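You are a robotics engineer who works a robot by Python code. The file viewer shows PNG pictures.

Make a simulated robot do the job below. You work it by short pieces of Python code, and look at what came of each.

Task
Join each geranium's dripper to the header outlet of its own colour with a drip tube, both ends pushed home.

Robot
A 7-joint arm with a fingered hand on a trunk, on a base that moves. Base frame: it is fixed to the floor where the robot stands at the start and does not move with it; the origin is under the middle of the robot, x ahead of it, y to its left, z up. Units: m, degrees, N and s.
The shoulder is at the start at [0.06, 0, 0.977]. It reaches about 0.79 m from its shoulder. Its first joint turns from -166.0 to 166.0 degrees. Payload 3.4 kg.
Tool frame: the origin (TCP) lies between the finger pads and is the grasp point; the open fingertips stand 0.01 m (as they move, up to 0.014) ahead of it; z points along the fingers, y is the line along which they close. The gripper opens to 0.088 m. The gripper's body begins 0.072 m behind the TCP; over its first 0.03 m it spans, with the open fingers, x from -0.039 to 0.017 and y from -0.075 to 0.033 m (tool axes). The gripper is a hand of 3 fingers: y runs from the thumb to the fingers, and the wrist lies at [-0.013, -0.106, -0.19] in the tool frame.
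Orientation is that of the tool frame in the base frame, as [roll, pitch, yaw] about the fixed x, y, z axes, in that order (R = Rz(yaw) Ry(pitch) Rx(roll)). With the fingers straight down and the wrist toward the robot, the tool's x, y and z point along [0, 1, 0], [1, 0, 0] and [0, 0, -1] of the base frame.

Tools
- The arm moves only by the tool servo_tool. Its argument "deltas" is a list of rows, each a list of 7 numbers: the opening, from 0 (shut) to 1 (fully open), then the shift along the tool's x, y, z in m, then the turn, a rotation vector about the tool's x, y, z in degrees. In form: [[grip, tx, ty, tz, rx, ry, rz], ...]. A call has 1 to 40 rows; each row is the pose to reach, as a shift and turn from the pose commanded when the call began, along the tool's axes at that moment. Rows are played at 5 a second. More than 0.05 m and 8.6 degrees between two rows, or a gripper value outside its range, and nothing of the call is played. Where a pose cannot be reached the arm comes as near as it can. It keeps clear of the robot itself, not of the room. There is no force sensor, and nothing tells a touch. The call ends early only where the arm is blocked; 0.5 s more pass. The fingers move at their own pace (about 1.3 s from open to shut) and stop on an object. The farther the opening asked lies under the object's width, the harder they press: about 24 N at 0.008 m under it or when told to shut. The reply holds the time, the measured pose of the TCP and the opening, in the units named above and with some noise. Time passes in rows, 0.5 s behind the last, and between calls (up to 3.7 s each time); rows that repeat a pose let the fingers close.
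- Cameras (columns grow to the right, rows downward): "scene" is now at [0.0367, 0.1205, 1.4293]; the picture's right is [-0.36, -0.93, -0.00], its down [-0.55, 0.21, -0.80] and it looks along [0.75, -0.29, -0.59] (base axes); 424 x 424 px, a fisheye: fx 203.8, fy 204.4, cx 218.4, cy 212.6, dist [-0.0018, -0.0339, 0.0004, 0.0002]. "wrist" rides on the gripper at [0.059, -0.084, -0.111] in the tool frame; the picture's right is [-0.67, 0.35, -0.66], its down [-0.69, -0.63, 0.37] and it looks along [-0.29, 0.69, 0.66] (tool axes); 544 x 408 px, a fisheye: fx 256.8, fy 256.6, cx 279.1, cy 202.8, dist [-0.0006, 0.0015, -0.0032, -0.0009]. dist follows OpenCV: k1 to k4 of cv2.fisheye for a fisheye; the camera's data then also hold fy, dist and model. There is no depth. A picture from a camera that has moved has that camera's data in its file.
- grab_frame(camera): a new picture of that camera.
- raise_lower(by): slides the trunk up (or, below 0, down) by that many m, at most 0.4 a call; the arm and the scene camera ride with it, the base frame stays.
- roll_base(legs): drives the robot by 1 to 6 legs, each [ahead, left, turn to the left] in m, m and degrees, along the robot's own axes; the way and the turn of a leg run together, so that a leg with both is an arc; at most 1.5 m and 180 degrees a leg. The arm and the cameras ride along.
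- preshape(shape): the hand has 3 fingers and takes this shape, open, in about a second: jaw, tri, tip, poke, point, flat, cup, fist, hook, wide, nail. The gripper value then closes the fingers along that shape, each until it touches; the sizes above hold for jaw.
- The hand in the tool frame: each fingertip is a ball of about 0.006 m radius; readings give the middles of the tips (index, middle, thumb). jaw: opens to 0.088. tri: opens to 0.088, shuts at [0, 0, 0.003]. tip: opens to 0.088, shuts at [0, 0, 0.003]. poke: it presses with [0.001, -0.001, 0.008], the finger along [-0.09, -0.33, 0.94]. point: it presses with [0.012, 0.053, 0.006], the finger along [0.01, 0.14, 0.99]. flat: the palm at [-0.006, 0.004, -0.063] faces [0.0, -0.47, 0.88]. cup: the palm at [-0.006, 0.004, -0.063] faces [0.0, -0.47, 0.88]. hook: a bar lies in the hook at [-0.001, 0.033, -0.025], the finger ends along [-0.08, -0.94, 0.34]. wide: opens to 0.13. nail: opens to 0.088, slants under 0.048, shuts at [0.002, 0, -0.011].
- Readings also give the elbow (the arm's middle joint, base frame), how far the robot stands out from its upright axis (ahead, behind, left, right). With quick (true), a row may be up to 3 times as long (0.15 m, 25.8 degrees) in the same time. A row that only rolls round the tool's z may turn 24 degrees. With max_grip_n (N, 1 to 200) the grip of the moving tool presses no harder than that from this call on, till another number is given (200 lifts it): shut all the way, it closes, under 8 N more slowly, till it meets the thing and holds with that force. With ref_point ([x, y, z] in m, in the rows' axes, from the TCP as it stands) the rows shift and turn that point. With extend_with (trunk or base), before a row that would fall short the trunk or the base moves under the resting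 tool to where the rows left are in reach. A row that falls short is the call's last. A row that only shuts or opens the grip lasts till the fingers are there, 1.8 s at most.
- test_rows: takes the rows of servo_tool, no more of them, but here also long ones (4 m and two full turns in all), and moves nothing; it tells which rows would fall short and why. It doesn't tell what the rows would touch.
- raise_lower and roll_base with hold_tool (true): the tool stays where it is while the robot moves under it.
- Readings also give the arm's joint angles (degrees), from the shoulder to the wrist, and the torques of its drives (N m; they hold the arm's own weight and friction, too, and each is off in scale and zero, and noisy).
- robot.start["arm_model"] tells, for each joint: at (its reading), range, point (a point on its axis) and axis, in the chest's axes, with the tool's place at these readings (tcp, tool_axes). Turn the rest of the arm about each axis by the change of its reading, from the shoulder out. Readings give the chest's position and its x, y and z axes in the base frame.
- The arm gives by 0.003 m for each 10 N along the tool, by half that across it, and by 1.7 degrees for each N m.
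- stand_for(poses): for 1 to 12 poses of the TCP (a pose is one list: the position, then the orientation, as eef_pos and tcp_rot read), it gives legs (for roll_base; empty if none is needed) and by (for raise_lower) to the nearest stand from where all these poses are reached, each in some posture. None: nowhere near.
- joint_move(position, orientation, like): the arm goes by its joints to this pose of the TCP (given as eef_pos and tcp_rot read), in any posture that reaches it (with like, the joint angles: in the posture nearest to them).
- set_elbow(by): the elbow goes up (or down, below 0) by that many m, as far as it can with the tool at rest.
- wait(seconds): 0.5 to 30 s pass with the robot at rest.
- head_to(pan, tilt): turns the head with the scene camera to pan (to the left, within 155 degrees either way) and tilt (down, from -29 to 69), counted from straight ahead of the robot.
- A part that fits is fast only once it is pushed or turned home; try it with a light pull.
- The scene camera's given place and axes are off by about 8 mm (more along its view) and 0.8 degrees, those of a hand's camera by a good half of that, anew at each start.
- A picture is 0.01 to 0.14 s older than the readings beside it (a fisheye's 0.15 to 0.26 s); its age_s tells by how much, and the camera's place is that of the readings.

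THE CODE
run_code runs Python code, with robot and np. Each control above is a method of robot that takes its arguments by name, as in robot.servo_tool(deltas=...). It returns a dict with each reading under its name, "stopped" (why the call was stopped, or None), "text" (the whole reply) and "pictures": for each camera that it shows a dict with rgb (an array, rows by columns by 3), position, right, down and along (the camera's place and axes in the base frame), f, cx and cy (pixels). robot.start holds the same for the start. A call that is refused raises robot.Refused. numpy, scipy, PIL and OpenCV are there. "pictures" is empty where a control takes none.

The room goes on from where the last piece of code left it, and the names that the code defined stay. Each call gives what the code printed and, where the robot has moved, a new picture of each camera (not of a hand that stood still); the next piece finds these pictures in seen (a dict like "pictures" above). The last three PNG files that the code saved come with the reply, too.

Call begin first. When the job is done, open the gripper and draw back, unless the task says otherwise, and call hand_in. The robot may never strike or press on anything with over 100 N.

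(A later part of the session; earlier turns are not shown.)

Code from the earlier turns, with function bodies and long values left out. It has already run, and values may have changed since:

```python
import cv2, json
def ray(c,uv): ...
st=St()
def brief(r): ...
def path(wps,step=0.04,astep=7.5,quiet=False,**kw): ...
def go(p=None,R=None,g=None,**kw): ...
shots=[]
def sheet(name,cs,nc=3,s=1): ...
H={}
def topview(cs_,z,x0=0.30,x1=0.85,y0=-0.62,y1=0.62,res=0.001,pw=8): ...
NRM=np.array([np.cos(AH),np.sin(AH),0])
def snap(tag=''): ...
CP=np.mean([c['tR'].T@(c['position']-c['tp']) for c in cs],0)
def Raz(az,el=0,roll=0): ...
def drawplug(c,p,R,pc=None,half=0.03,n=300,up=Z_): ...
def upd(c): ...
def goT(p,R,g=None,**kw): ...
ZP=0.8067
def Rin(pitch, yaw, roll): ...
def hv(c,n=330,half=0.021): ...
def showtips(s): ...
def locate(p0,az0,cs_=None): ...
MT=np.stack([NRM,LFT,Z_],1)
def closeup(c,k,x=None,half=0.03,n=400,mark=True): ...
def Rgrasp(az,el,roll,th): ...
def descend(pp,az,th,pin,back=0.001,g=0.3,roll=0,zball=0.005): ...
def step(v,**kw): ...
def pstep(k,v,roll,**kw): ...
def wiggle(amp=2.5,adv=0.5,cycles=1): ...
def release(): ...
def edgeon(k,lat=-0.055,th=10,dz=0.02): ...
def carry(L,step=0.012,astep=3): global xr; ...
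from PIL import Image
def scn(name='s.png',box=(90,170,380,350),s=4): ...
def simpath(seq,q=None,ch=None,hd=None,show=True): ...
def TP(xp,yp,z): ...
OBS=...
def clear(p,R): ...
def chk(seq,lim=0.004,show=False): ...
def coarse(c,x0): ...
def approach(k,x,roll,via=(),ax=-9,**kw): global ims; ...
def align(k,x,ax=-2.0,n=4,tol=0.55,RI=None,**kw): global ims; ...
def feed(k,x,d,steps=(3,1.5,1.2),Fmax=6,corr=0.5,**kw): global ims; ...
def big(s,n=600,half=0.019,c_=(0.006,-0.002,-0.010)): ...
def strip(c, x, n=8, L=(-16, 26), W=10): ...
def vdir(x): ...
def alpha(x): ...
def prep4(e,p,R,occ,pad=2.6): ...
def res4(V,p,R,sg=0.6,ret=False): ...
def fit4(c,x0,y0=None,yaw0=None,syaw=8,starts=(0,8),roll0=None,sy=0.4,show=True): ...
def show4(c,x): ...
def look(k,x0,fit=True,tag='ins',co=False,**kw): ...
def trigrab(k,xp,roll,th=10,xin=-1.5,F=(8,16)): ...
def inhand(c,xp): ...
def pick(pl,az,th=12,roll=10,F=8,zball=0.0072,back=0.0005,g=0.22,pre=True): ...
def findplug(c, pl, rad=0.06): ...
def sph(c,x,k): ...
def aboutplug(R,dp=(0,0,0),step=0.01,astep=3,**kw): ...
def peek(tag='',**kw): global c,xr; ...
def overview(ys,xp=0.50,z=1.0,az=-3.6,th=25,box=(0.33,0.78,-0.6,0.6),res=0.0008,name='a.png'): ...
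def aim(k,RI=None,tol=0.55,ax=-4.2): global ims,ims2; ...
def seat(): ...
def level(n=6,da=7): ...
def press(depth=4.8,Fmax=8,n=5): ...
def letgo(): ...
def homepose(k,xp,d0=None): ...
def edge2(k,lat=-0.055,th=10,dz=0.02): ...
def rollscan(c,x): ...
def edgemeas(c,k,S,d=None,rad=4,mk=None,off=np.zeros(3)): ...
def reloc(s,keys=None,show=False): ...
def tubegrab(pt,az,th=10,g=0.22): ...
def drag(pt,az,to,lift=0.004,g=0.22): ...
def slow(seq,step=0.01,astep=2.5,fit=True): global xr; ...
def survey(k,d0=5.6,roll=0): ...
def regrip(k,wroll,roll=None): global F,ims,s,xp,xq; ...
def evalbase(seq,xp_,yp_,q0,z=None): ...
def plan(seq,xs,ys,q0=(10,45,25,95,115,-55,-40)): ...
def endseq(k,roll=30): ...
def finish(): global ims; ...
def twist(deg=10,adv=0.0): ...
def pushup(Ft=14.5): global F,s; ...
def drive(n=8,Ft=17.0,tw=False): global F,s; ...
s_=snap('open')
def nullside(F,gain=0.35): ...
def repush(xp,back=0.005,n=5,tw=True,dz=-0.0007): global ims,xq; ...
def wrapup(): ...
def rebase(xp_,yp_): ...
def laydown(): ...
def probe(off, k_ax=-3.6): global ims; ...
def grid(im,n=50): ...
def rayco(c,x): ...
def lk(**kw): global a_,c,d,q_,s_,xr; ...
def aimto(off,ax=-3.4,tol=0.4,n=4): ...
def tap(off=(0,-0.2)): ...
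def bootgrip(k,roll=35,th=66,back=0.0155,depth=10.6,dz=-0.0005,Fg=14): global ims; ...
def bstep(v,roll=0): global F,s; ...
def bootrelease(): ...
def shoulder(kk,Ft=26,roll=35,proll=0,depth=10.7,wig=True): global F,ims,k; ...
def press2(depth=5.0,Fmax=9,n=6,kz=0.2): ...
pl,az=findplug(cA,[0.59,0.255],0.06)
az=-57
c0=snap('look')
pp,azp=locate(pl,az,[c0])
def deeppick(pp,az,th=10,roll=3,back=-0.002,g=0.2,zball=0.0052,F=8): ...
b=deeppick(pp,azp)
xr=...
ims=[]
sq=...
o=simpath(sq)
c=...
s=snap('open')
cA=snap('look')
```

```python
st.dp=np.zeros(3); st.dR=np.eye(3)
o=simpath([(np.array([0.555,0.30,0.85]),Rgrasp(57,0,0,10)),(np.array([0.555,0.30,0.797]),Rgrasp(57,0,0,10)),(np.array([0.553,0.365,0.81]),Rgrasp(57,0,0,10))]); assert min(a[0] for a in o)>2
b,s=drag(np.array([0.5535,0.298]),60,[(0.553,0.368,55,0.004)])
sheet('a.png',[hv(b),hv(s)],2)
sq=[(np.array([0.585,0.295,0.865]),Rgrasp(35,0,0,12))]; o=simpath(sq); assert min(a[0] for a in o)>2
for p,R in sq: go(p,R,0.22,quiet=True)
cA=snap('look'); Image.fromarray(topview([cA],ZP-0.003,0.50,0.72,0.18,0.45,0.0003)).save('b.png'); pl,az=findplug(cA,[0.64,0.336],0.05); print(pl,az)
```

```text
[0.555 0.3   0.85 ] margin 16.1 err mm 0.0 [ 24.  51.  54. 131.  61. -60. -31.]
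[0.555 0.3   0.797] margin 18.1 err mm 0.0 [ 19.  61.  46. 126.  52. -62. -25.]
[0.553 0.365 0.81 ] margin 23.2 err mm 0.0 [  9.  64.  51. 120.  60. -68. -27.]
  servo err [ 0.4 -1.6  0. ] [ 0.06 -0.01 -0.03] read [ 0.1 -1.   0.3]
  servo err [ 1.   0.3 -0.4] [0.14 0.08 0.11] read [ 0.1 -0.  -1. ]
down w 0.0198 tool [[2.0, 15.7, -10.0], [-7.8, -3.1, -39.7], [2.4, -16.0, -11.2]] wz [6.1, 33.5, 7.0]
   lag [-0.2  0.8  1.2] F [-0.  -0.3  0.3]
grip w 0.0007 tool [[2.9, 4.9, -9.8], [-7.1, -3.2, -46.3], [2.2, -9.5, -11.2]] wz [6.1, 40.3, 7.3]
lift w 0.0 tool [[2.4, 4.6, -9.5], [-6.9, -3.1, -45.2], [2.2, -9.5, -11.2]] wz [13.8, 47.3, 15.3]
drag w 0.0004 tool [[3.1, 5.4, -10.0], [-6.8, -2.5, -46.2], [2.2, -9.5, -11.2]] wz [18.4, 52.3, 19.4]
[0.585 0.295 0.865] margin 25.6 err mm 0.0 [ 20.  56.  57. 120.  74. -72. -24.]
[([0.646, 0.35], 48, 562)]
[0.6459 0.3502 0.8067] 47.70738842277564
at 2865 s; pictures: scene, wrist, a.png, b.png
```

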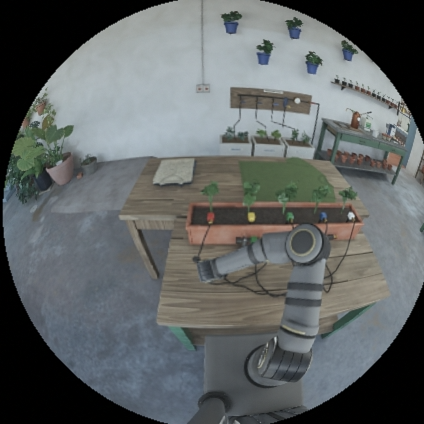

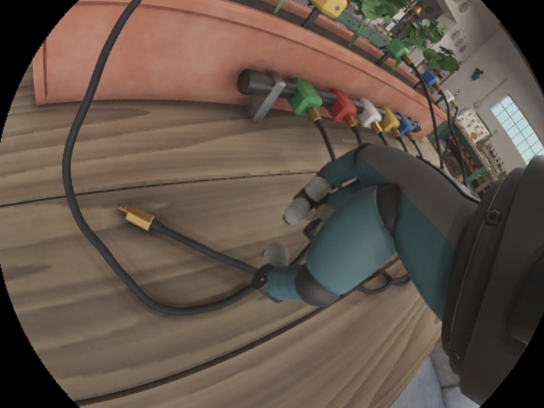

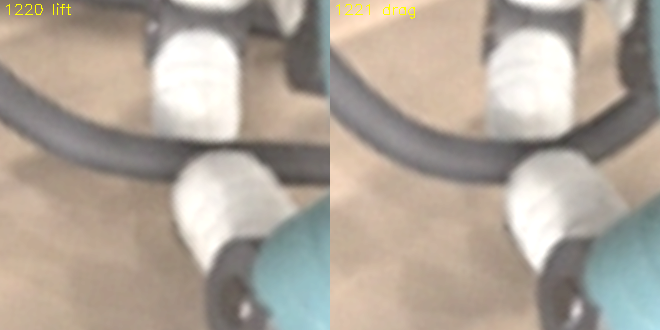

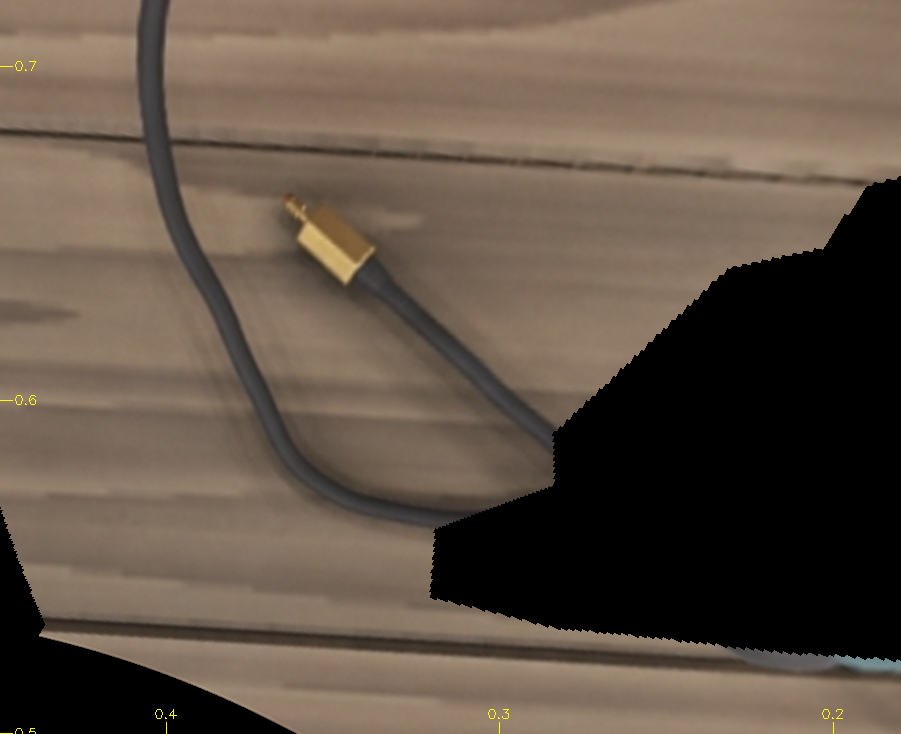

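```python
pp,azp=locate(pl,az,[cA]); print(clear(pp-[0,0,0.012],Rgrasp(azp,0,4,14)))
def deeppick(pp,az,th=13,roll=4,back=-0.001,g=0.2,zball=0.0054,F=8):
    seq=[descend(pp,az,th,[0.002,0,-0.0115],back=back,g=g,roll=roll,zball=zball)]
    path([(st.p,st.R,0.0)]*3,max_grip_n=F,quiet=True); a=snap('grip'); showtips(a); seq.append(a)
    for v in (np.array([0,0,0.004]),np.array([0,0,0.012])):
        go(st.p+v,step=0.004,quiet=True); b=snap('lift'); showtips(b); seq.append(b)
    sheet('a.png',[hv(s,n=400) for s in seq],4); return b
b=deeppick(pp,azp); assert b['w']>0.003
out=[]
for x0 in ([0.5,-1.7,-8,10,0,60],[0.5,-1.9,-12,10,0,38]): xr=fit4(b,x0,yaw0=0,syaw=4,roll0=x0[5],y0=-1.8,sy=0.15); out.append(show4(b,xr))
sheet('b.png',out,2)
```

```text
plug [645.2 350.2 806.7  46.6]
(np.float64(0.09189456754781421), 'palm/header')
  servo err [-0.3 -1.1  0.8] [ 0.01 -0.02  0.07] read [0.2 0.6 0.6]
  servo err [ 0.1  1.  -0.8] [-0.03 -0.01  0.08] read [0.5 1.9 0.4]
down w 0.0184 tool [[1.8, 14.3, -11.4], [-7.7, -3.2, -39.9], [1.5, -14.9, -12.8]] wz [4.5, 31.2, 7.8]
   lag [1.6 0.9 0.2] F [-0.8  0.2 -3.6]
grip w 0.0074 tool [[3.8, 6.8, -12.0], [-6.6, -2.2, -49.4], [1.6, -10.3, -12.2]] wz [6.7, 41.3, 7.5]
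lift w 0.006 tool [[3.5, 8.1, -10.2], [-6.8, -3.1, -46.7], [1.8, -10.0, -12.1]] wz [7.8, 41.8, 10.6]
lift w 0.006 tool [[3.5, 8.1, -10.2], [-6.8, -3.1, -46.7], [1.8, -10.0, -12.1]] wz [18.1, 52.0, 20.8]
  1229 lift c [ -0.8  -1.8 -11.9] pitch,yaw,roll [16.3  1.5 56.9] alpha 10.1 cost 67.8
  1229 lift c [ -0.9  -1.8 -11.5] pitch,yaw,roll [16.8  2.2  8.3] alpha 9.4 cost 75.0
at 2875 s; pictures: scene, wrist, a.png, b.png
```

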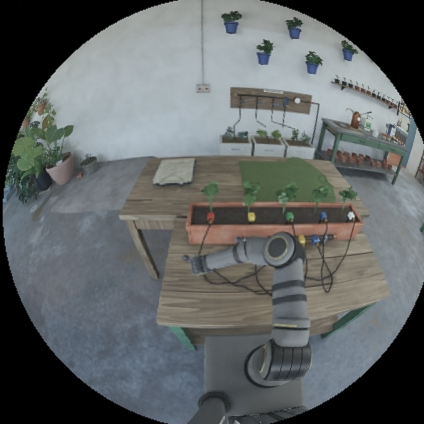

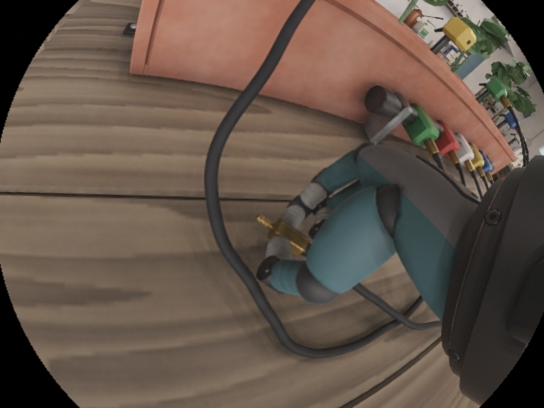

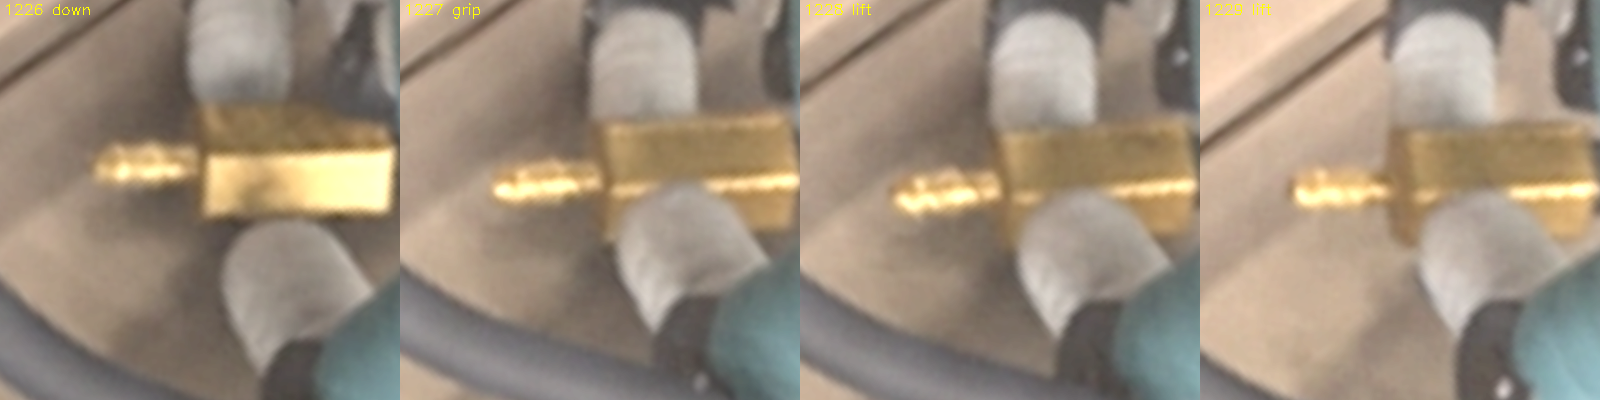

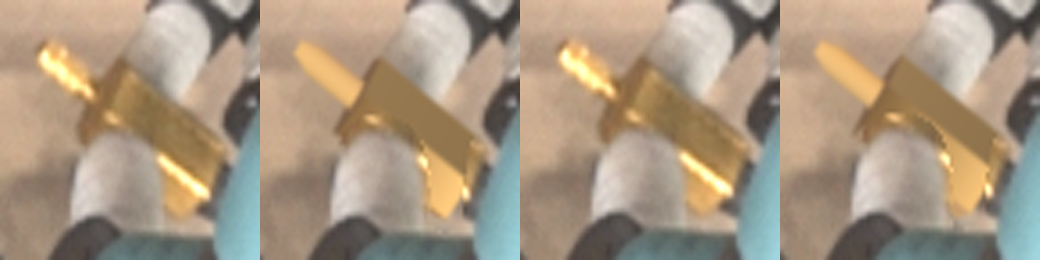

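```python
ims=[]; k='dY'; st.yaw0=0; st.tq0=None; xr=np.array([-0.8,-1.8,-11.8,16,1.5,42.]); st.roll0=42
sq=[(np.array([0.668,0.305,0.835]),Rgrasp(38,0,6,26)),(np.array([0.688,0.245,0.895]),Rgrasp(22,0,9,46)),(np.array([0.712,0.19,0.955]),Rgrasp(8,0,11,57)),(np.array([0.738,0.158,0.99]),Rgrasp(0,0,11,57)),
    (TP(0.724,0.2045,0.973),Rgrasp(-1,0,11,42)),(TP(0.724,0.2045,0.962),Rgrasp(-2,0,11,28)),(TP(0.724,0.2045,0.957),Rgrasp(-2.5,0,11,15))]
o=simpath(sq); assert min(a[0] for a in o)>2; chk(sq,0.0,True)
for p,R in sq:
    go(p,R,step=0.006,astep=1.6,quiet=True); c=snap('carry'); showtips(c); ims.append(hv(c,n=330))
    assert c['tips'][0,1]-c['tips'][2,1]>0.0135,'grip empty'
sheet('a.png',ims,4)
st.y0=-1.5; st.tq0=st.last['joint torques']; ims=[]; ims2=[]; lk(co=True); sheet('b.png',ims2,1)
```

```text
[0.668 0.305 0.835] margin 39.6 err mm 0.0 [ 22.  65.  52. 107.  59. -56. -20.]
[0.688 0.245 0.895] margin 30.2 err mm 0.0 [ 34.  61.  56. 117.  46. -61.   9.]
[0.712 0.19  0.955] margin 30.0 err mm 0.0 [ 39.  58.  61. 116.  47. -68.  19.]
[0.738 0.158 0.99 ] margin 35.1 err mm 0.0 [ 39.  56.  63. 107.  56. -70.  14.]
[0.735 0.159 0.973] margin 43.0 err mm 0.0 [ 37.  57.  64. 100.  72. -69.  -6.]
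[0.735 0.159 0.962] margin 41.1 err mm 0.0 [ 33.  61.  65.  88.  85. -74. -25.]
[0.735 0.159 0.957] margin 33.0 err mm 0.0 [ 27.  65.  65.  74.  93. -82. -43.]
clearance 39.4 index/dY
carry w 0.0068 tool [[3.4, 8.2, -11.1], [-7.1, -2.9, -46.0], [1.8, -10.0, -12.1]] wz [49.2, 76.9, 51.3]
carry w 0.0068 tool [[3.4, 8.2, -11.1], [-7.1, -2.9, -46.0], [1.8, -10.0, -12.1]] wz [106.4, 124.6, 108.7]
carry w 0.0068 tool [[3.4, 8.2, -11.1], [-7.1, -2.9, -46.0], [1.8, -10.0, -12.1]] wz [164.9, 177.0, 167.5]
carry w 0.0068 tool [[3.4, 8.2, -11.1], [-7.1, -2.9, -46.0], [1.8, -10.0, -12.1]] wz [200.4, 212.6, 203.1]
carry w 0.0072 tool [[3.4, 8.2, -11.1], [-7.1, -2.9, -46.0], [1.8, -10.0, -12.1]] wz [183.4, 204.1, 186.6]
carry w 0.0072 tool [[3.4, 8.2, -11.1], [-7.1, -2.9, -46.0], [1.8, -10.0, -12.1]] wz [174.6, 202.1, 178.1]
carry w 0.0072 tool [[3.4, 8.2, -11.1], [-7.1, -2.9, -46.0], [1.8, -10.0, -12.1]] wz [169.8, 202.4, 173.9]
  1237 ins c [ -1.1  -1.5 -11.7] pitch,yaw,roll [ 1.5 -2.5 37.1] alpha 24.2 cost 52.1
   ball [-26.7  -0.8   4.7] app,ray,perp [-27.   -3.8  -2.9] az,el [ 1. 14.] hand [-41.1  -0.3 -10.9] w 0.0072 F [ 0.2  0.  -0.6]
at 2899 s; pictures: scene, wrist, a.png, b.png
```

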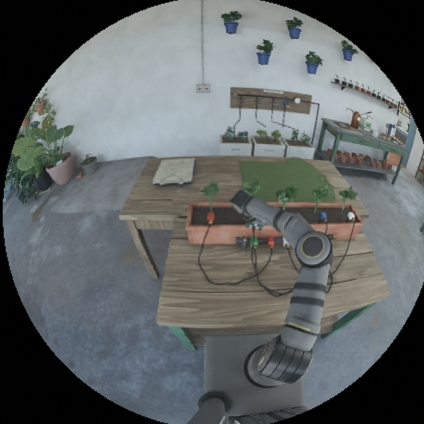

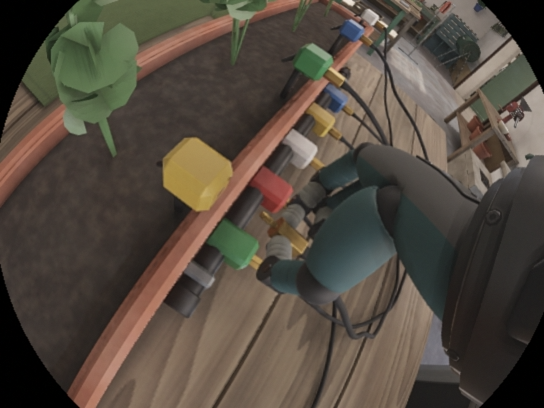

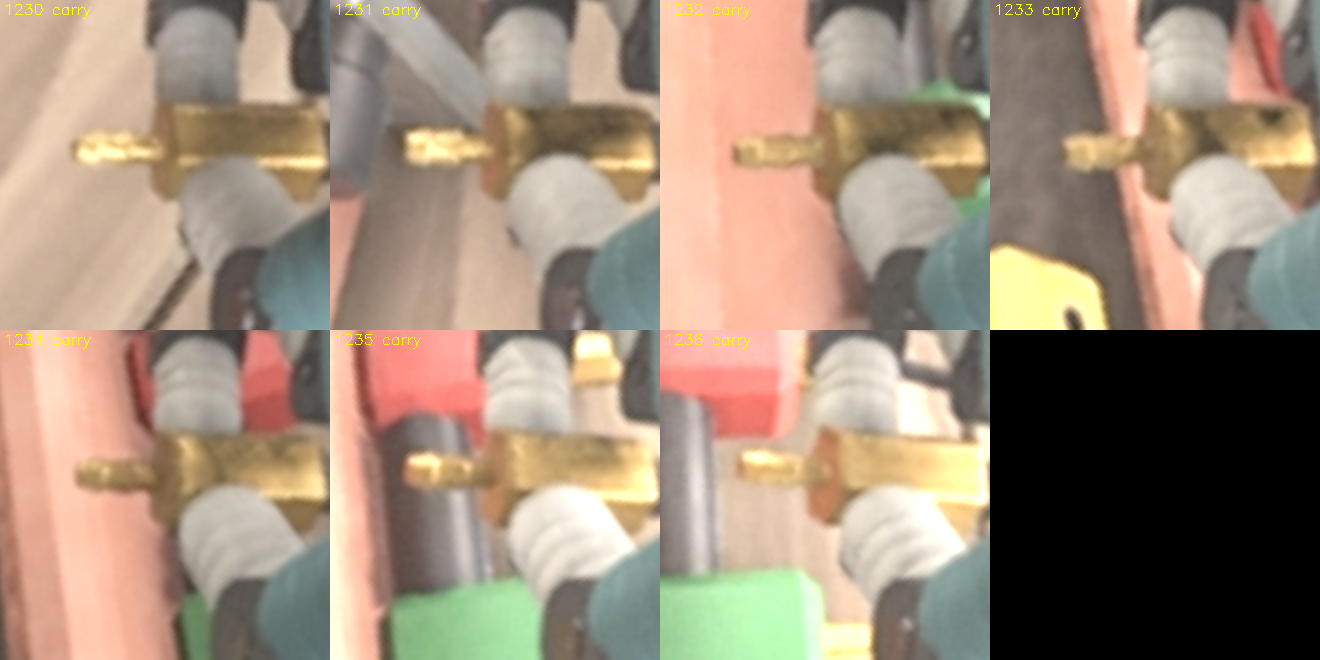

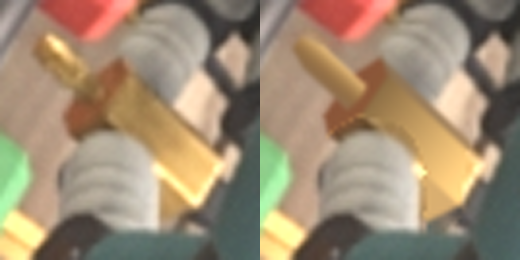

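```python
ims=[];ims2=[]; st.roll0=38; st.yaw0=-1; RI=Rgrasp(-3.6,0,11,8); print(clear(H[k]+0.006*NRM-RI@(np.array([-1,-2,-12])/1e3+0.021*Rin(8,0,0)[:,0]),RI))
aboutplug(RI,step=0.005,astep=1.5); st.tq0=st.last['joint torques']; lk(co=True)
step(np.array([-8.5,0,0])-s_); lk(); off=np.array([-0.1,-0.3])
step(np.array([-4,*off])-s_); lk()
ok=aimto(off,ax=-4.0,n=3,tol=0.5); print(ok)
sheet('a.png',ims,5); sheet('b.png',ims2[-3:],3)
```

```text
(np.float64(0.001666427719686895), 'cam/fdY')
  1238 ins c [ -1.1  -1.5 -11.8] pitch,yaw,roll [-0.2 -2.9 37.4] alpha 25.8 cost 49.2
   ball [-26.5  -1.1   3.5] app,ray,perp [-26.9  -2.5  -2.7] az,el [1. 9.] hand [-42.6  -0.8 -11. ] w 0.0072 F [0.1 0.  0.7]
  1239 ins c [ -1.1  -1.5 -11.6] pitch,yaw,roll [-0.  -2.1 34.7] alpha 25.1 cost 55.2
   ball [-8.3 -1.   0.2] app,ray,perp [-8.3  0.3 -1. ] az,el [1. 8.] hand [-24.4  -0.5 -14. ] w 0.0072 F [-0.  -0.1  1.4]
  1240 ins c [ -1.   -1.5 -11.8] pitch,yaw,roll [ 0.  -2.4 38. ] alpha 25.3 cost 48.4
   ball [-3.7  0.5  0.5] app,ray,perp [-3.8 -0.6  0.2] az,el [1. 8.] hand [-19.9   0.9 -13.9] w 0.0072 F [ 0.  -0.1  1.4]
  1241 ins c [ -0.9  -1.5 -11.8] pitch,yaw,roll [ 0.7 -1.6 38.8] alpha 24.2 cost 47.4
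   ball [-4.2 -0.  -1.1] app,ray,perp [-4.   1.   0.5] az,el [0. 8.] hand [-20.4   0.6 -15.3] w 0.0072 F [-0.1 -0.2  1.6]
  1242 ins c [ -0.9  -1.5 -11.9] pitch,yaw,roll [ 0.3 -2.2 39.5] alpha 24.9 cost 47.7
   ball [-4.3  0.2 -0.8] app,ray,perp [-4.2  0.6  0.6] az,el [1. 8.] hand [-20.6   0.7 -15.2] w 0.0072 F [ 0.1 -0.1  1.3]
  1243 ins c [ -1.   -1.5 -11.8] pitch,yaw,roll [ 0.8 -1.4 39.4] alpha 24.0 cost 46.1
   ball [-4.3  0.1 -1.1] app,ray,perp [-4.2  0.9  0.6] az,el [0. 7.] hand [-20.6   0.8 -15.2] w 0.0072 F [ 0.1 -0.1  1.4]
False
at 2907 s; pictures: scene, wrist, a.png, b.png
```

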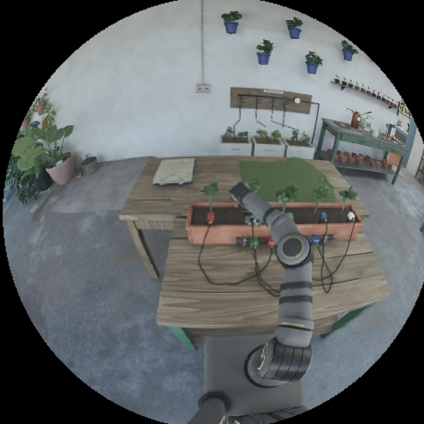

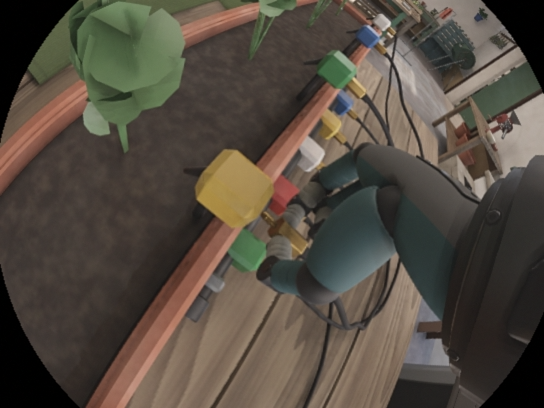

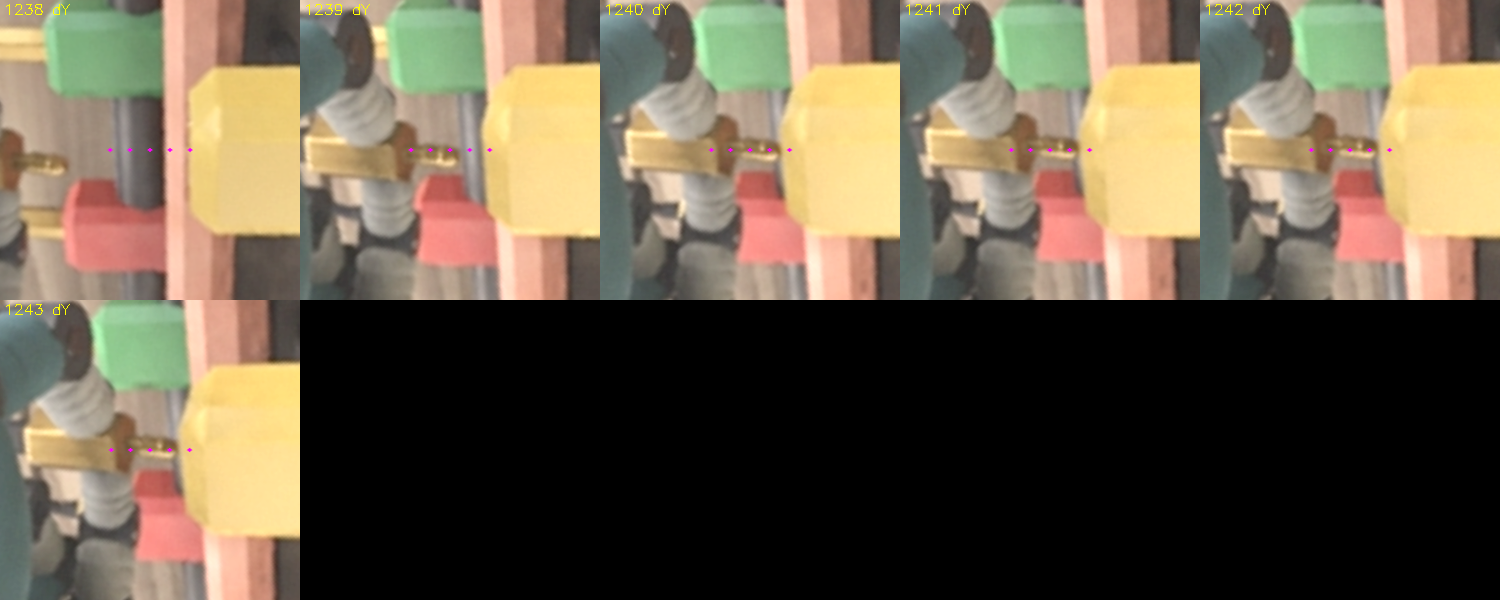

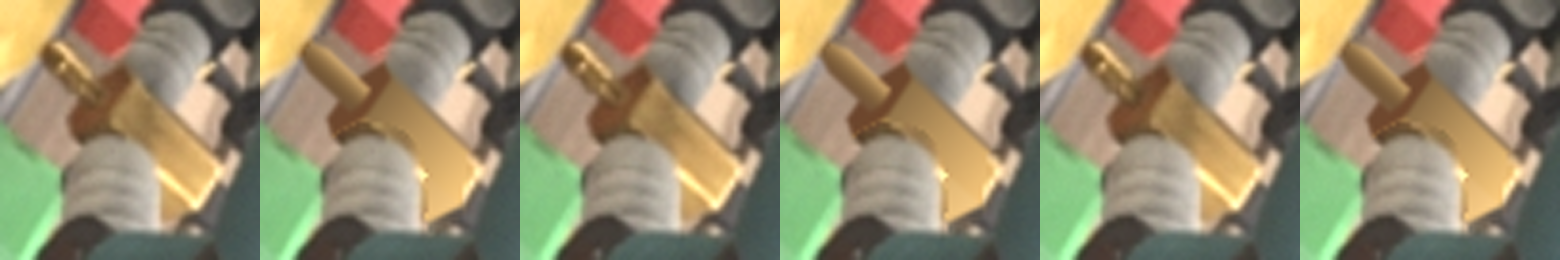

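```python
ims=[];ims2=[]; st.tq0=st.last['joint torques']
step([1.3,-0.1,0.0]); lk()
ok=tap(np.array([0,-0.1])); print(ok)
sheet('a.png',ims,5); sheet('b.png',ims2[-3:],3)
```

```text
1244 ins c [ -0.9  -1.5 -11.9] pitch,yaw,roll [-0.1 -2.  39.2] alpha 25.1 cost 45.2
   ball [-2.9  0.5 -0.3] app,ray,perp [-2.9 -0.   0.6] az,el [1. 8.] hand [-19.1   1.1 -14.7] w 0.0072 F [ 0.  -0.1 -0.1]
  1245 ins c [ -0.9  -1.5 -11.8] pitch,yaw,roll [-0.2 -1.9 38.9] alpha 25.0 cost 41.7
   ball [-1.6  0.1  0.4] app,ray,perp [-1.6 -0.4 -0.1] az,el [0. 9.] hand [-17.8   0.7 -14.1] w 0.0072 F [0.  0.1 0. ]
  1246 ins c [ -1.5  -1.5 -11.6] pitch,yaw,roll [-15.4  -1.1  30.7] alpha 35.6 cost 33.3
   ball [-2.4 -1.4  4.4] app,ray,perp [-3.  -3.  -3.4] az,el [-3. 23.] hand [-16.7   0.3 -14.5] w 0.0067 F [ 0.5 -0.   0. ]
False
at 2910 s; pictures: scene, wrist, a.png, b.png
```

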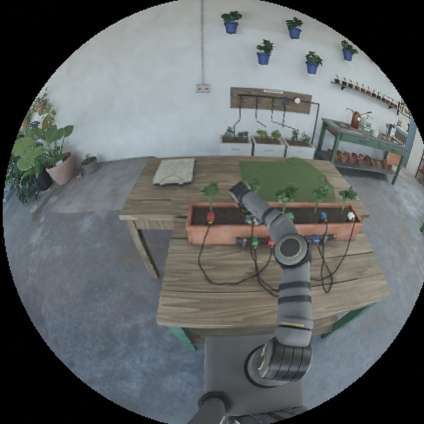

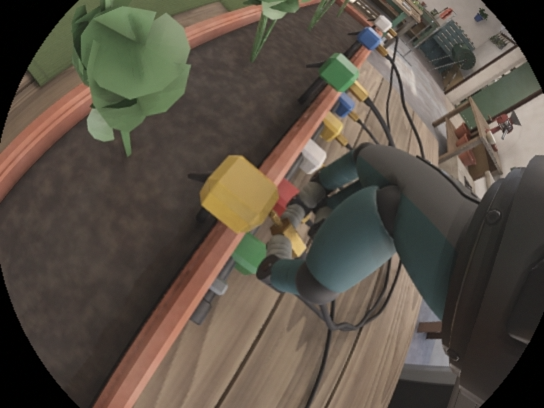

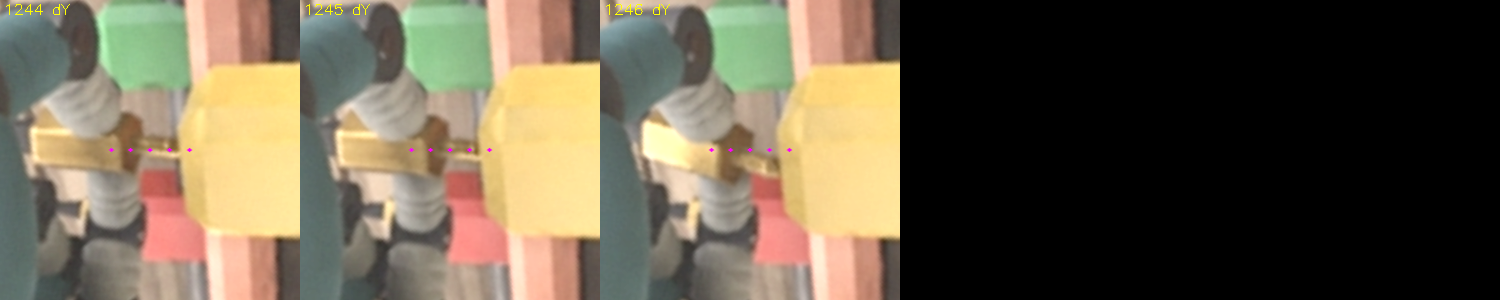

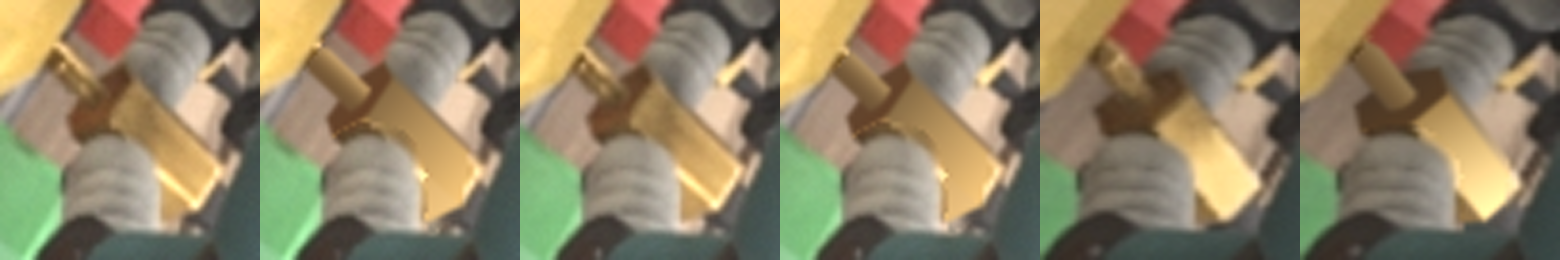

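```python
ims=[];ims2=[]; st.roll0=33
path([(st.p,st.R,0.0)]*2,max_grip_n=13,quiet=True); st.Fg=13; lk()
step([-2.5,0,0]); lk()
sheet('a.png',[hv(s,n=400) for s in shots[-3:]]+[closeup(c,k,n=400)],4)
A,B=shots[1237],shots[-1]
g=lambda c_:cv2.cvtColor(c_['rgb'],cv2.COLOR_RGB2GRAY)
m=np.zeros((408,544),np.uint8); m[5:140,60:200]=255; r_=B['rgb'].astype(int); m[(r_[...,1]<r_[...,0]+8)]=0
p0=cv2.goodFeaturesToTrack(g(B),40,0.02,6,mask=m); p1,okk,_=cv2.calcOpticalFlowPyrLK(g(B),g(A),p0,p0+np.float32([-25,12]),winSize=(25,25),maxLevel=3,flags=cv2.OPTFLOW_USE_INITIAL_FLOW)
for u,v in zip(p0[:,0],p1[:,0]):
    d0,d1=ray(B,u),ray(A,v); d0=d0[-1] if isinstance(d0,tuple) else d0; d1=d1[-1] if isinstance(d1,tuple) else d1
    t=np.linalg.lstsq(np.c_[d0,-d1],A['position']-B['position'],rcond=None)[0]; e=np.linalg.norm(B['position']+t[0]*d0-A['position']-t[1]*d1)
    if e<0.0015 and t[0]>0: print(u,round(t[0],3),((B['position']+t[0]*d0)@MT).round(3))
print('cam',(B['position']@MT).round(3))
```

```text
1247 ins c [ -1.7  -1.5 -11.6] pitch,yaw,roll [-16.5  -1.3  28.9] alpha 36.6 cost 47.7
   ball [-2.7 -1.4  4.7] app,ray,perp [-3.4 -3.3 -3.7] az,el [-3. 24.] hand [-16.7   0.3 -14.5] w 0.0062 F [ 0.4  0.  -0. ]
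  1248 ins c [ -1.5  -1.5 -11.4] pitch,yaw,roll [-14.1   2.9  31.3] alpha 31.7 cost 55.5
   ball [-5.  -2.7  3.3] app,ray,perp [-5.3 -1.4 -4.1] az,el [-7. 21.] hand [-19.5   0.2 -14.6] w 0.0062 F [ 0.1  0.2 -0.1]
[109. 135.] 0.133 [0.849 0.226 0.976]
[150.   9.] 0.114 [0.858 0.199 1.03 ]
[150.  16.] 0.116 [0.858 0.198 1.026]
[132.  95.] 0.106 [0.839 0.22  1.008]
[100. 103.] 0.109 [0.847 0.23  1.005]
[162.  10.] 0.133 [0.866 0.183 1.02 ]
[90. 17.] 0.122 [0.877 0.215 1.024]
[125.  95.] 0.102 [0.839 0.223 1.011]
[100. 137.] 0.126 [0.848 0.232 0.982]
[90. 38.] 0.124 [0.874 0.217 1.015]
[119.  95.] 0.098 [0.839 0.226 1.014]
[77. 33.] 0.081 [0.847 0.237 1.042]
[129.  35.] 0.104 [0.852 0.213 1.026]
[124.  13.] 0.102 [0.856 0.213 1.034]
[103.  96.] 0.107 [0.847 0.228 1.008]
[81. 77.] 0.61 [1.185 0.067 0.671]
[105. 123.] 0.124 [0.849 0.227 0.987]
[126. 102.] 0.104 [0.838 0.223 1.008]
[ 97. 109.] 0.109 [0.847 0.232 1.003]
cam [0.787 0.267 1.087]
at 2912 s; pictures: scene, wrist, a.png
```

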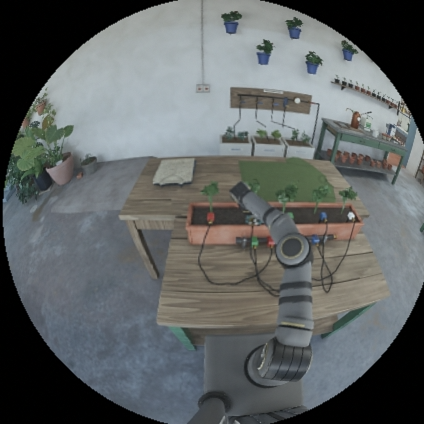

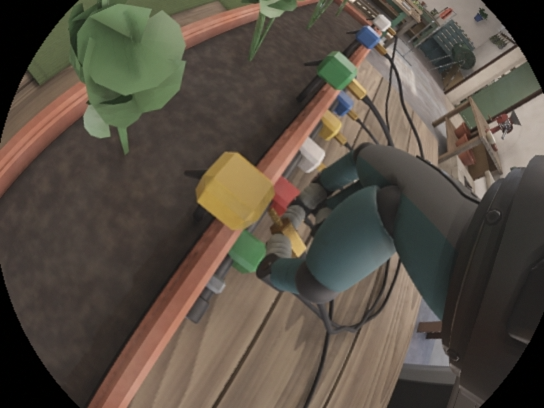

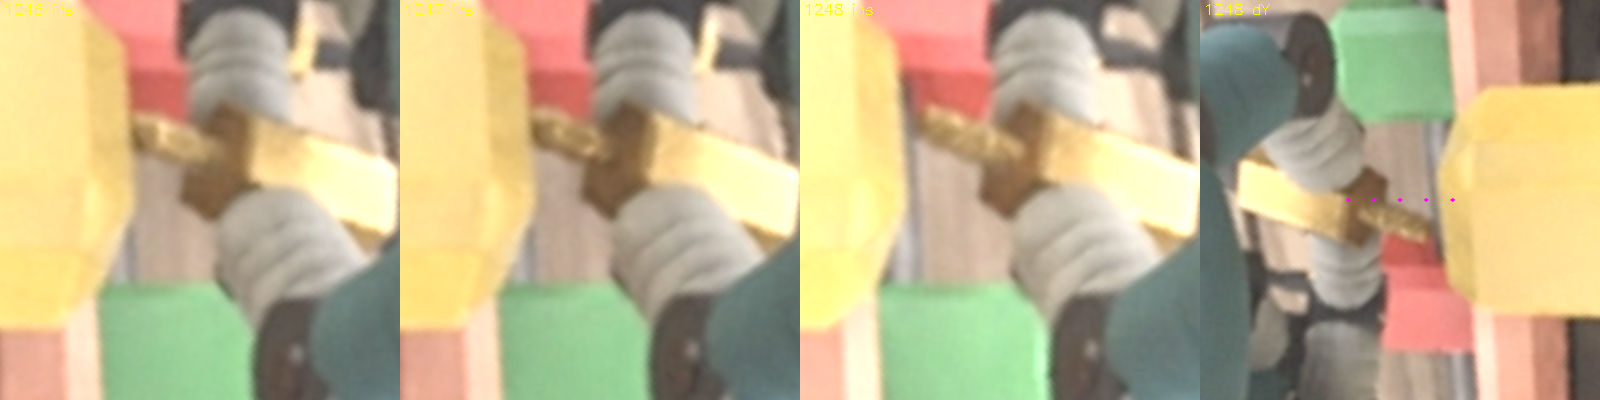

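```python
OBS0=list(OBS); OBS[:]=[(n_,lo,hi) if n_!='fdY' else (n_,[0.825,0.15,0.97],[0.93,0.26,1.055]) for n_,lo,hi in OBS]
xr=np.array([-1.6,-1.5,-11.6,-16,-0.8,30.])
for th in (2,-4,-8,-12):
    RI=Rgrasp(-2,0,11,th); a=RI@Rin(*xr[3:])[:,0]; p=H[k]+0.005*NRM-RI@xr[:3]/1e3-0.021*a
    print(th,(a@MT).round(2),clear(p,RI),((p+RI@CP)@MT).round(3)); simpath([(p,RI)])
```

```text
2 [ 0.95 -0.02  0.31] (np.float64(0.010828778199700103), 'thumb/dY') [0.804 0.27  1.078]
[0.764 0.155 0.952] margin 21.8 err mm 0.1 [  9.  78.  63.  33.  94. -93. -71.]
-4 [0.98 0.   0.21] (np.float64(0.005268659743057402), 'cam/fdY') [0.813 0.271 1.074]
[0.762 0.155 0.954] margin 0.0 err mm 10.2 [ -6.  85.  61.   2.  93. -99. -88.]
-8 [0.99 0.01 0.14] (np.float64(0.0009443957575885481), 'cam/fdY') [0.819 0.272 1.071]
[0.761 0.154 0.955] margin 7.7 err mm 23.3 [  -2.   83.   61.   10.   94. -101.  -87.]
-12 [1.   0.03 0.07] (np.float64(-0.0019177241438518879), 'cam/fdY') [0.825 0.273 1.068]
[0.76  0.154 0.957] margin 0.0 err mm 32.1 [  -6.   85.   61.    2.   92. -104.  -93.]
at 2912 s; pictures: none, as the robot has not moved
```

```python
_lk=lk
def lk(**kw):
    kw.setdefault('syaw',getattr(st,'syaw',6)); return _lk(**kw)
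st.syaw=1.5; st.yaw0=-1.5; st.roll0=31; ims=[];ims2=[]
step([-3,0,0]); aboutplug(Rgrasp(-2,0,11,4),step=0.004,astep=1.2); st.tq0=st.last['joint torques']; lk()
off=np.array([0.4,0.5]); step(np.array([-4.5,*off])-s_); lk()
ok=aimto(off,ax=-4.2,n=3,tol=0.5); print(ok); brief(st.last)
sheet('a.png',ims,5); sheet('b.png',ims2[-3:],3)
```

```text
1249 ins c [ -1.6  -1.5 -11.5] pitch,yaw,roll [-15.5   0.1  28.4] alpha 34.8 cost 58.1
   ball [-7.3 -1.5  3.7] app,ray,perp [-7.8 -2.4 -3.2] az,el [-3. 19.] hand [-22.8   0.1 -13.9] w 0.0062 F [0.3 0.  0.9]
  1250 ins c [ -2.1  -1.5 -11.4] pitch,yaw,roll [-16.   -1.5  30.8] alpha 36.5 cost 40.2
   ball [-5.2  1.  -0. ] app,ray,perp [-5.3 -0.5  0.9] az,el [-1. 20.] hand [-20.2   2.1 -17.8] w 0.0062 F [ 0.2 -0.2  0.8]
  1251 ins c [ -2.1  -1.5 -11.5] pitch,yaw,roll [-15.8  -1.3  31.6] alpha 36.2 cost 39.0
   ball [-4.   0.3 -0.1] app,ray,perp [-4.  -0.1  0.3] az,el [-1. 20.] hand [-19.    1.5 -17.9] w 0.0062 F [ 0.2 -0.2  1. ]
  1252 ins c [ -2.1  -1.5 -11.5] pitch,yaw,roll [-15.7  -1.4  31.5] alpha 36.3 cost 38.7
   ball [-4.   0.4 -0. ] app,ray,perp [-4.  -0.2  0.3] az,el [-1. 20.] hand [-18.9   1.6 -17.8] w 0.0062 F [ 0.2 -0.1  0.8]
  1253 ins c [ -2.1  -1.5 -11.4] pitch,yaw,roll [-16.   -1.1  31.3] alpha 36.2 cost 48.4
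   ball [-4.5  0.7  1.2] app,ray,perp [-4.9 -1.4 -0. ] az,el [-2. 20.] hand [-19.5   2.  -16.5] w 0.0056 F [ 0.8 -0.2  0.1]
False
t 2918.9 pos [0.7579 0.1569 0.9529] rpy [-168.6, -3.8, -3.1] w 0.0056 err mm [ 1.1 -2.9  1.6] deg [ 0.4  0.1 -0.3] q [13.6, 74.8, 63.9, 42.9, 94.6, -91.8, -64.6] stop None
at 2919 s; pictures: scene, wrist, a.png, b.png
```

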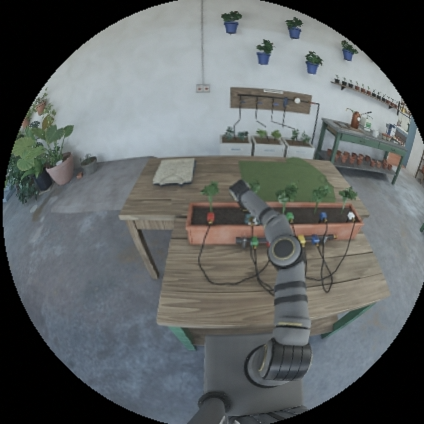

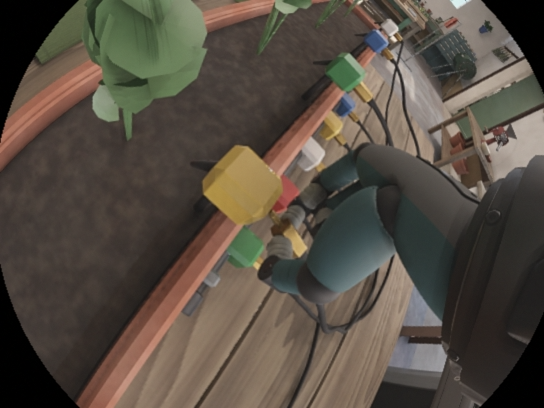

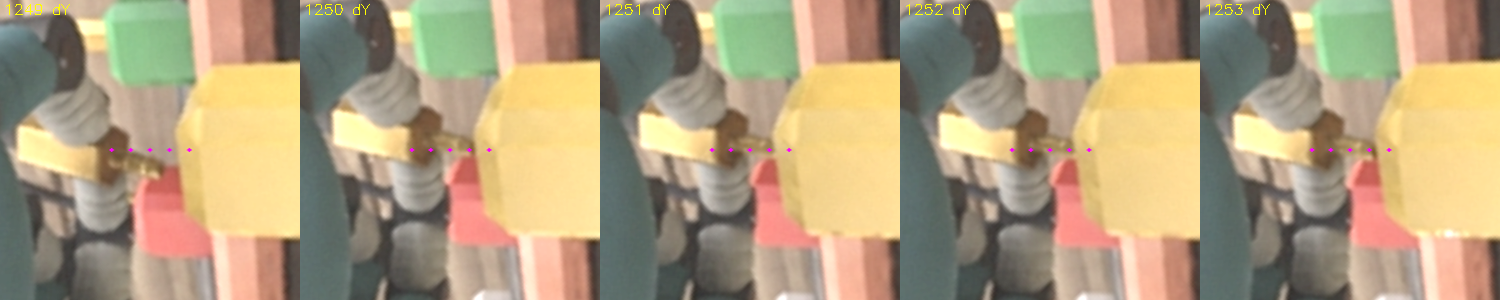

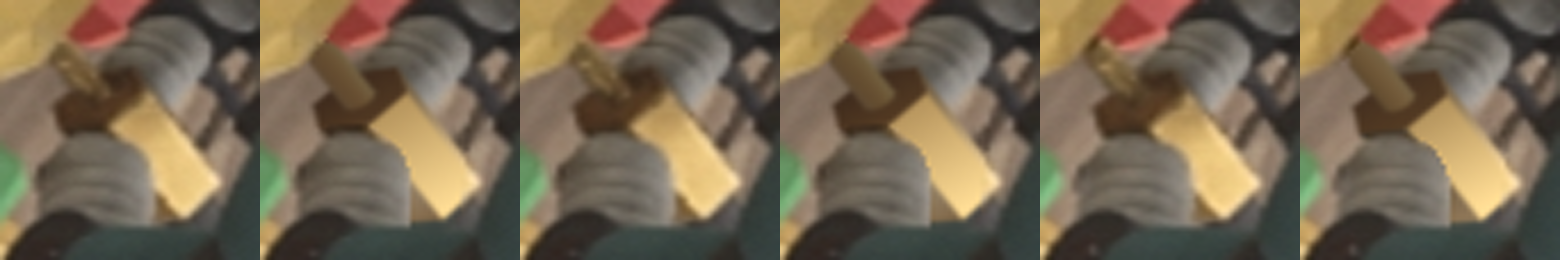

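```python
import inspect
lk()
```

```text
  1254 ins c [ -2.1  -1.5 -11.1] pitch,yaw,roll [-15.6  -0.3  30.7] alpha 35.3 cost 40.3
   ball [-4.3  0.1  0.1] app,ray,perp [-4.3 -0.1 -0. ] az,el [-2. 19.] hand [-19.3   1.5 -17.1] w 0.0055 F [ 0.1 -0.1  0.9]
at 2919 s; pictures: scene, wrist
```

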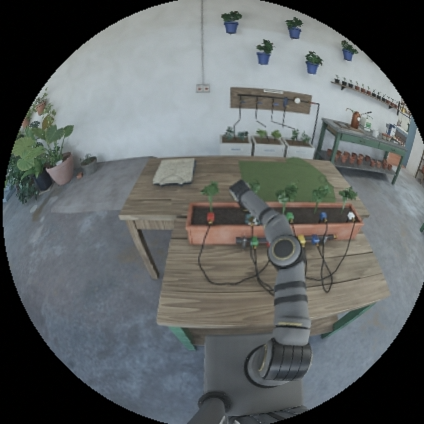

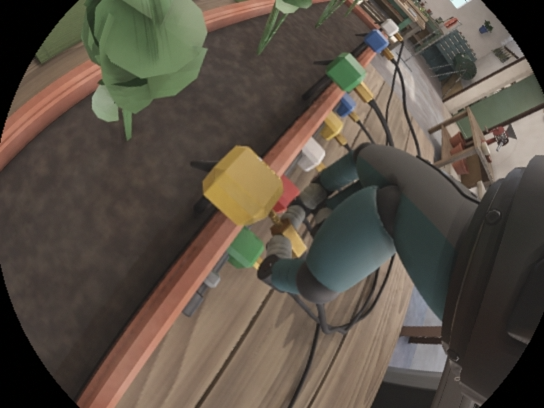

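```python
lk(); lk()
sheet('a.png',ims[-3:],nc=3,s=1); sheet('b.png',ims2[-2:],nc=2,s=1)
```

```text
  1255 ins c [ -2.2  -1.5 -11. ] pitch,yaw,roll [-15.6  -0.1  30.9] alpha 35.2 cost 40.2
   ball [-4.2 -0.   0.1] app,ray,perp [-4.3 -0.1 -0.1] az,el [-3. 19.] hand [-19.3   1.5 -17.1] w 0.0055 F [ 0.1 -0.1  0.8]
  1256 ins c [ -2.1  -1.5 -11.1] pitch,yaw,roll [-15.5  -0.1  30.7] alpha 35.1 cost 40.3
   ball [-4.2 -0.   0.1] app,ray,perp [-4.3 -0.1 -0.1] az,el [-3. 19.] hand [-19.3   1.5 -17.1] w 0.0055 F [ 0.2 -0.1  0.8]
at 2920 s; pictures: scene, wrist, a.png, b.png
```

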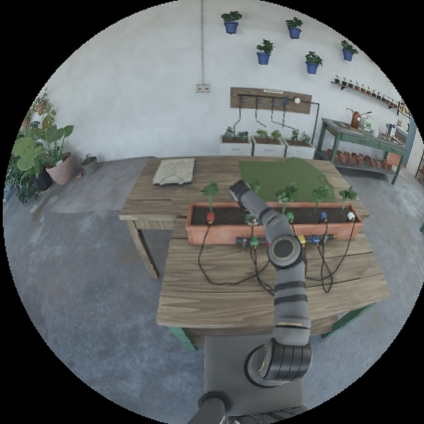

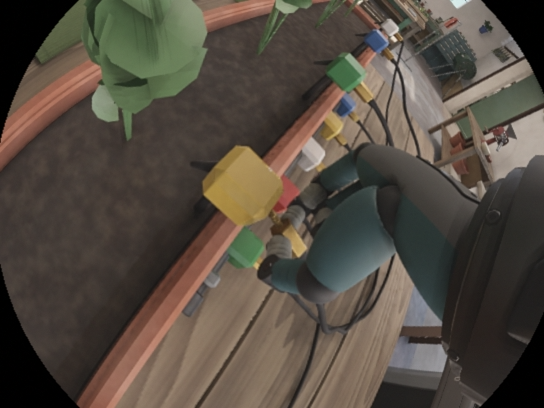

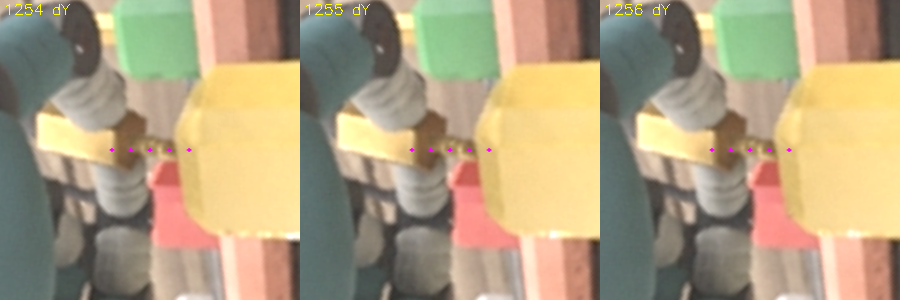

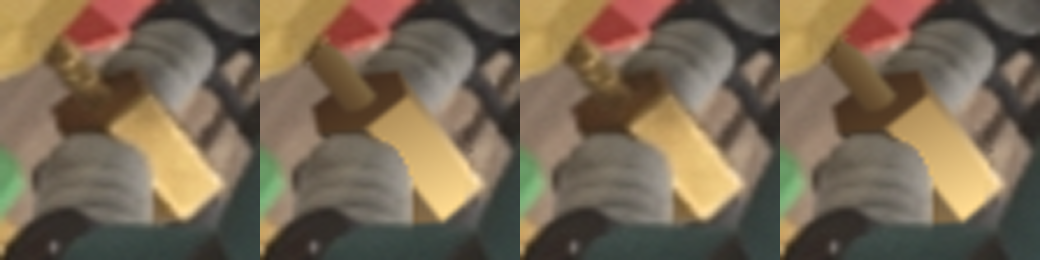

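```python
st.tq0=st.last['joint torques']
n0=len(ims)
step([1.6,0.2,0.2]); lk()
step([1.0,0.0,0.0]); lk()
sheet('a.png',ims[n0:],nc=3,s=1); sheet('b.png',ims2[-2:],nc=2,s=1)
```

```text
1257 ins c [ -2.1  -1.5 -11.2] pitch,yaw,roll [-15.5  -0.3  30.2] alpha 35.2 cost 39.2
   ball [-3.3  0.3  0.5] app,ray,perp [-3.5 -0.6  0. ] az,el [-2. 19.] hand [-18.4   1.8 -16.8] w 0.0055 F [-0.   0.1  0.3]
  1258 ins c [ -2.1  -1.5 -11.2] pitch,yaw,roll [-15.4  -0.5  29.9] alpha 35.4 cost 36.2
   ball [-2.   0.2  1.1] app,ray,perp [-2.2 -1.1 -0.4] az,el [-2. 19.] hand [-17.    1.6 -16.3] w 0.0055 F [-0.  -0.   0.4]
at 2922 s; pictures: scene, wrist, a.png, b.png
```

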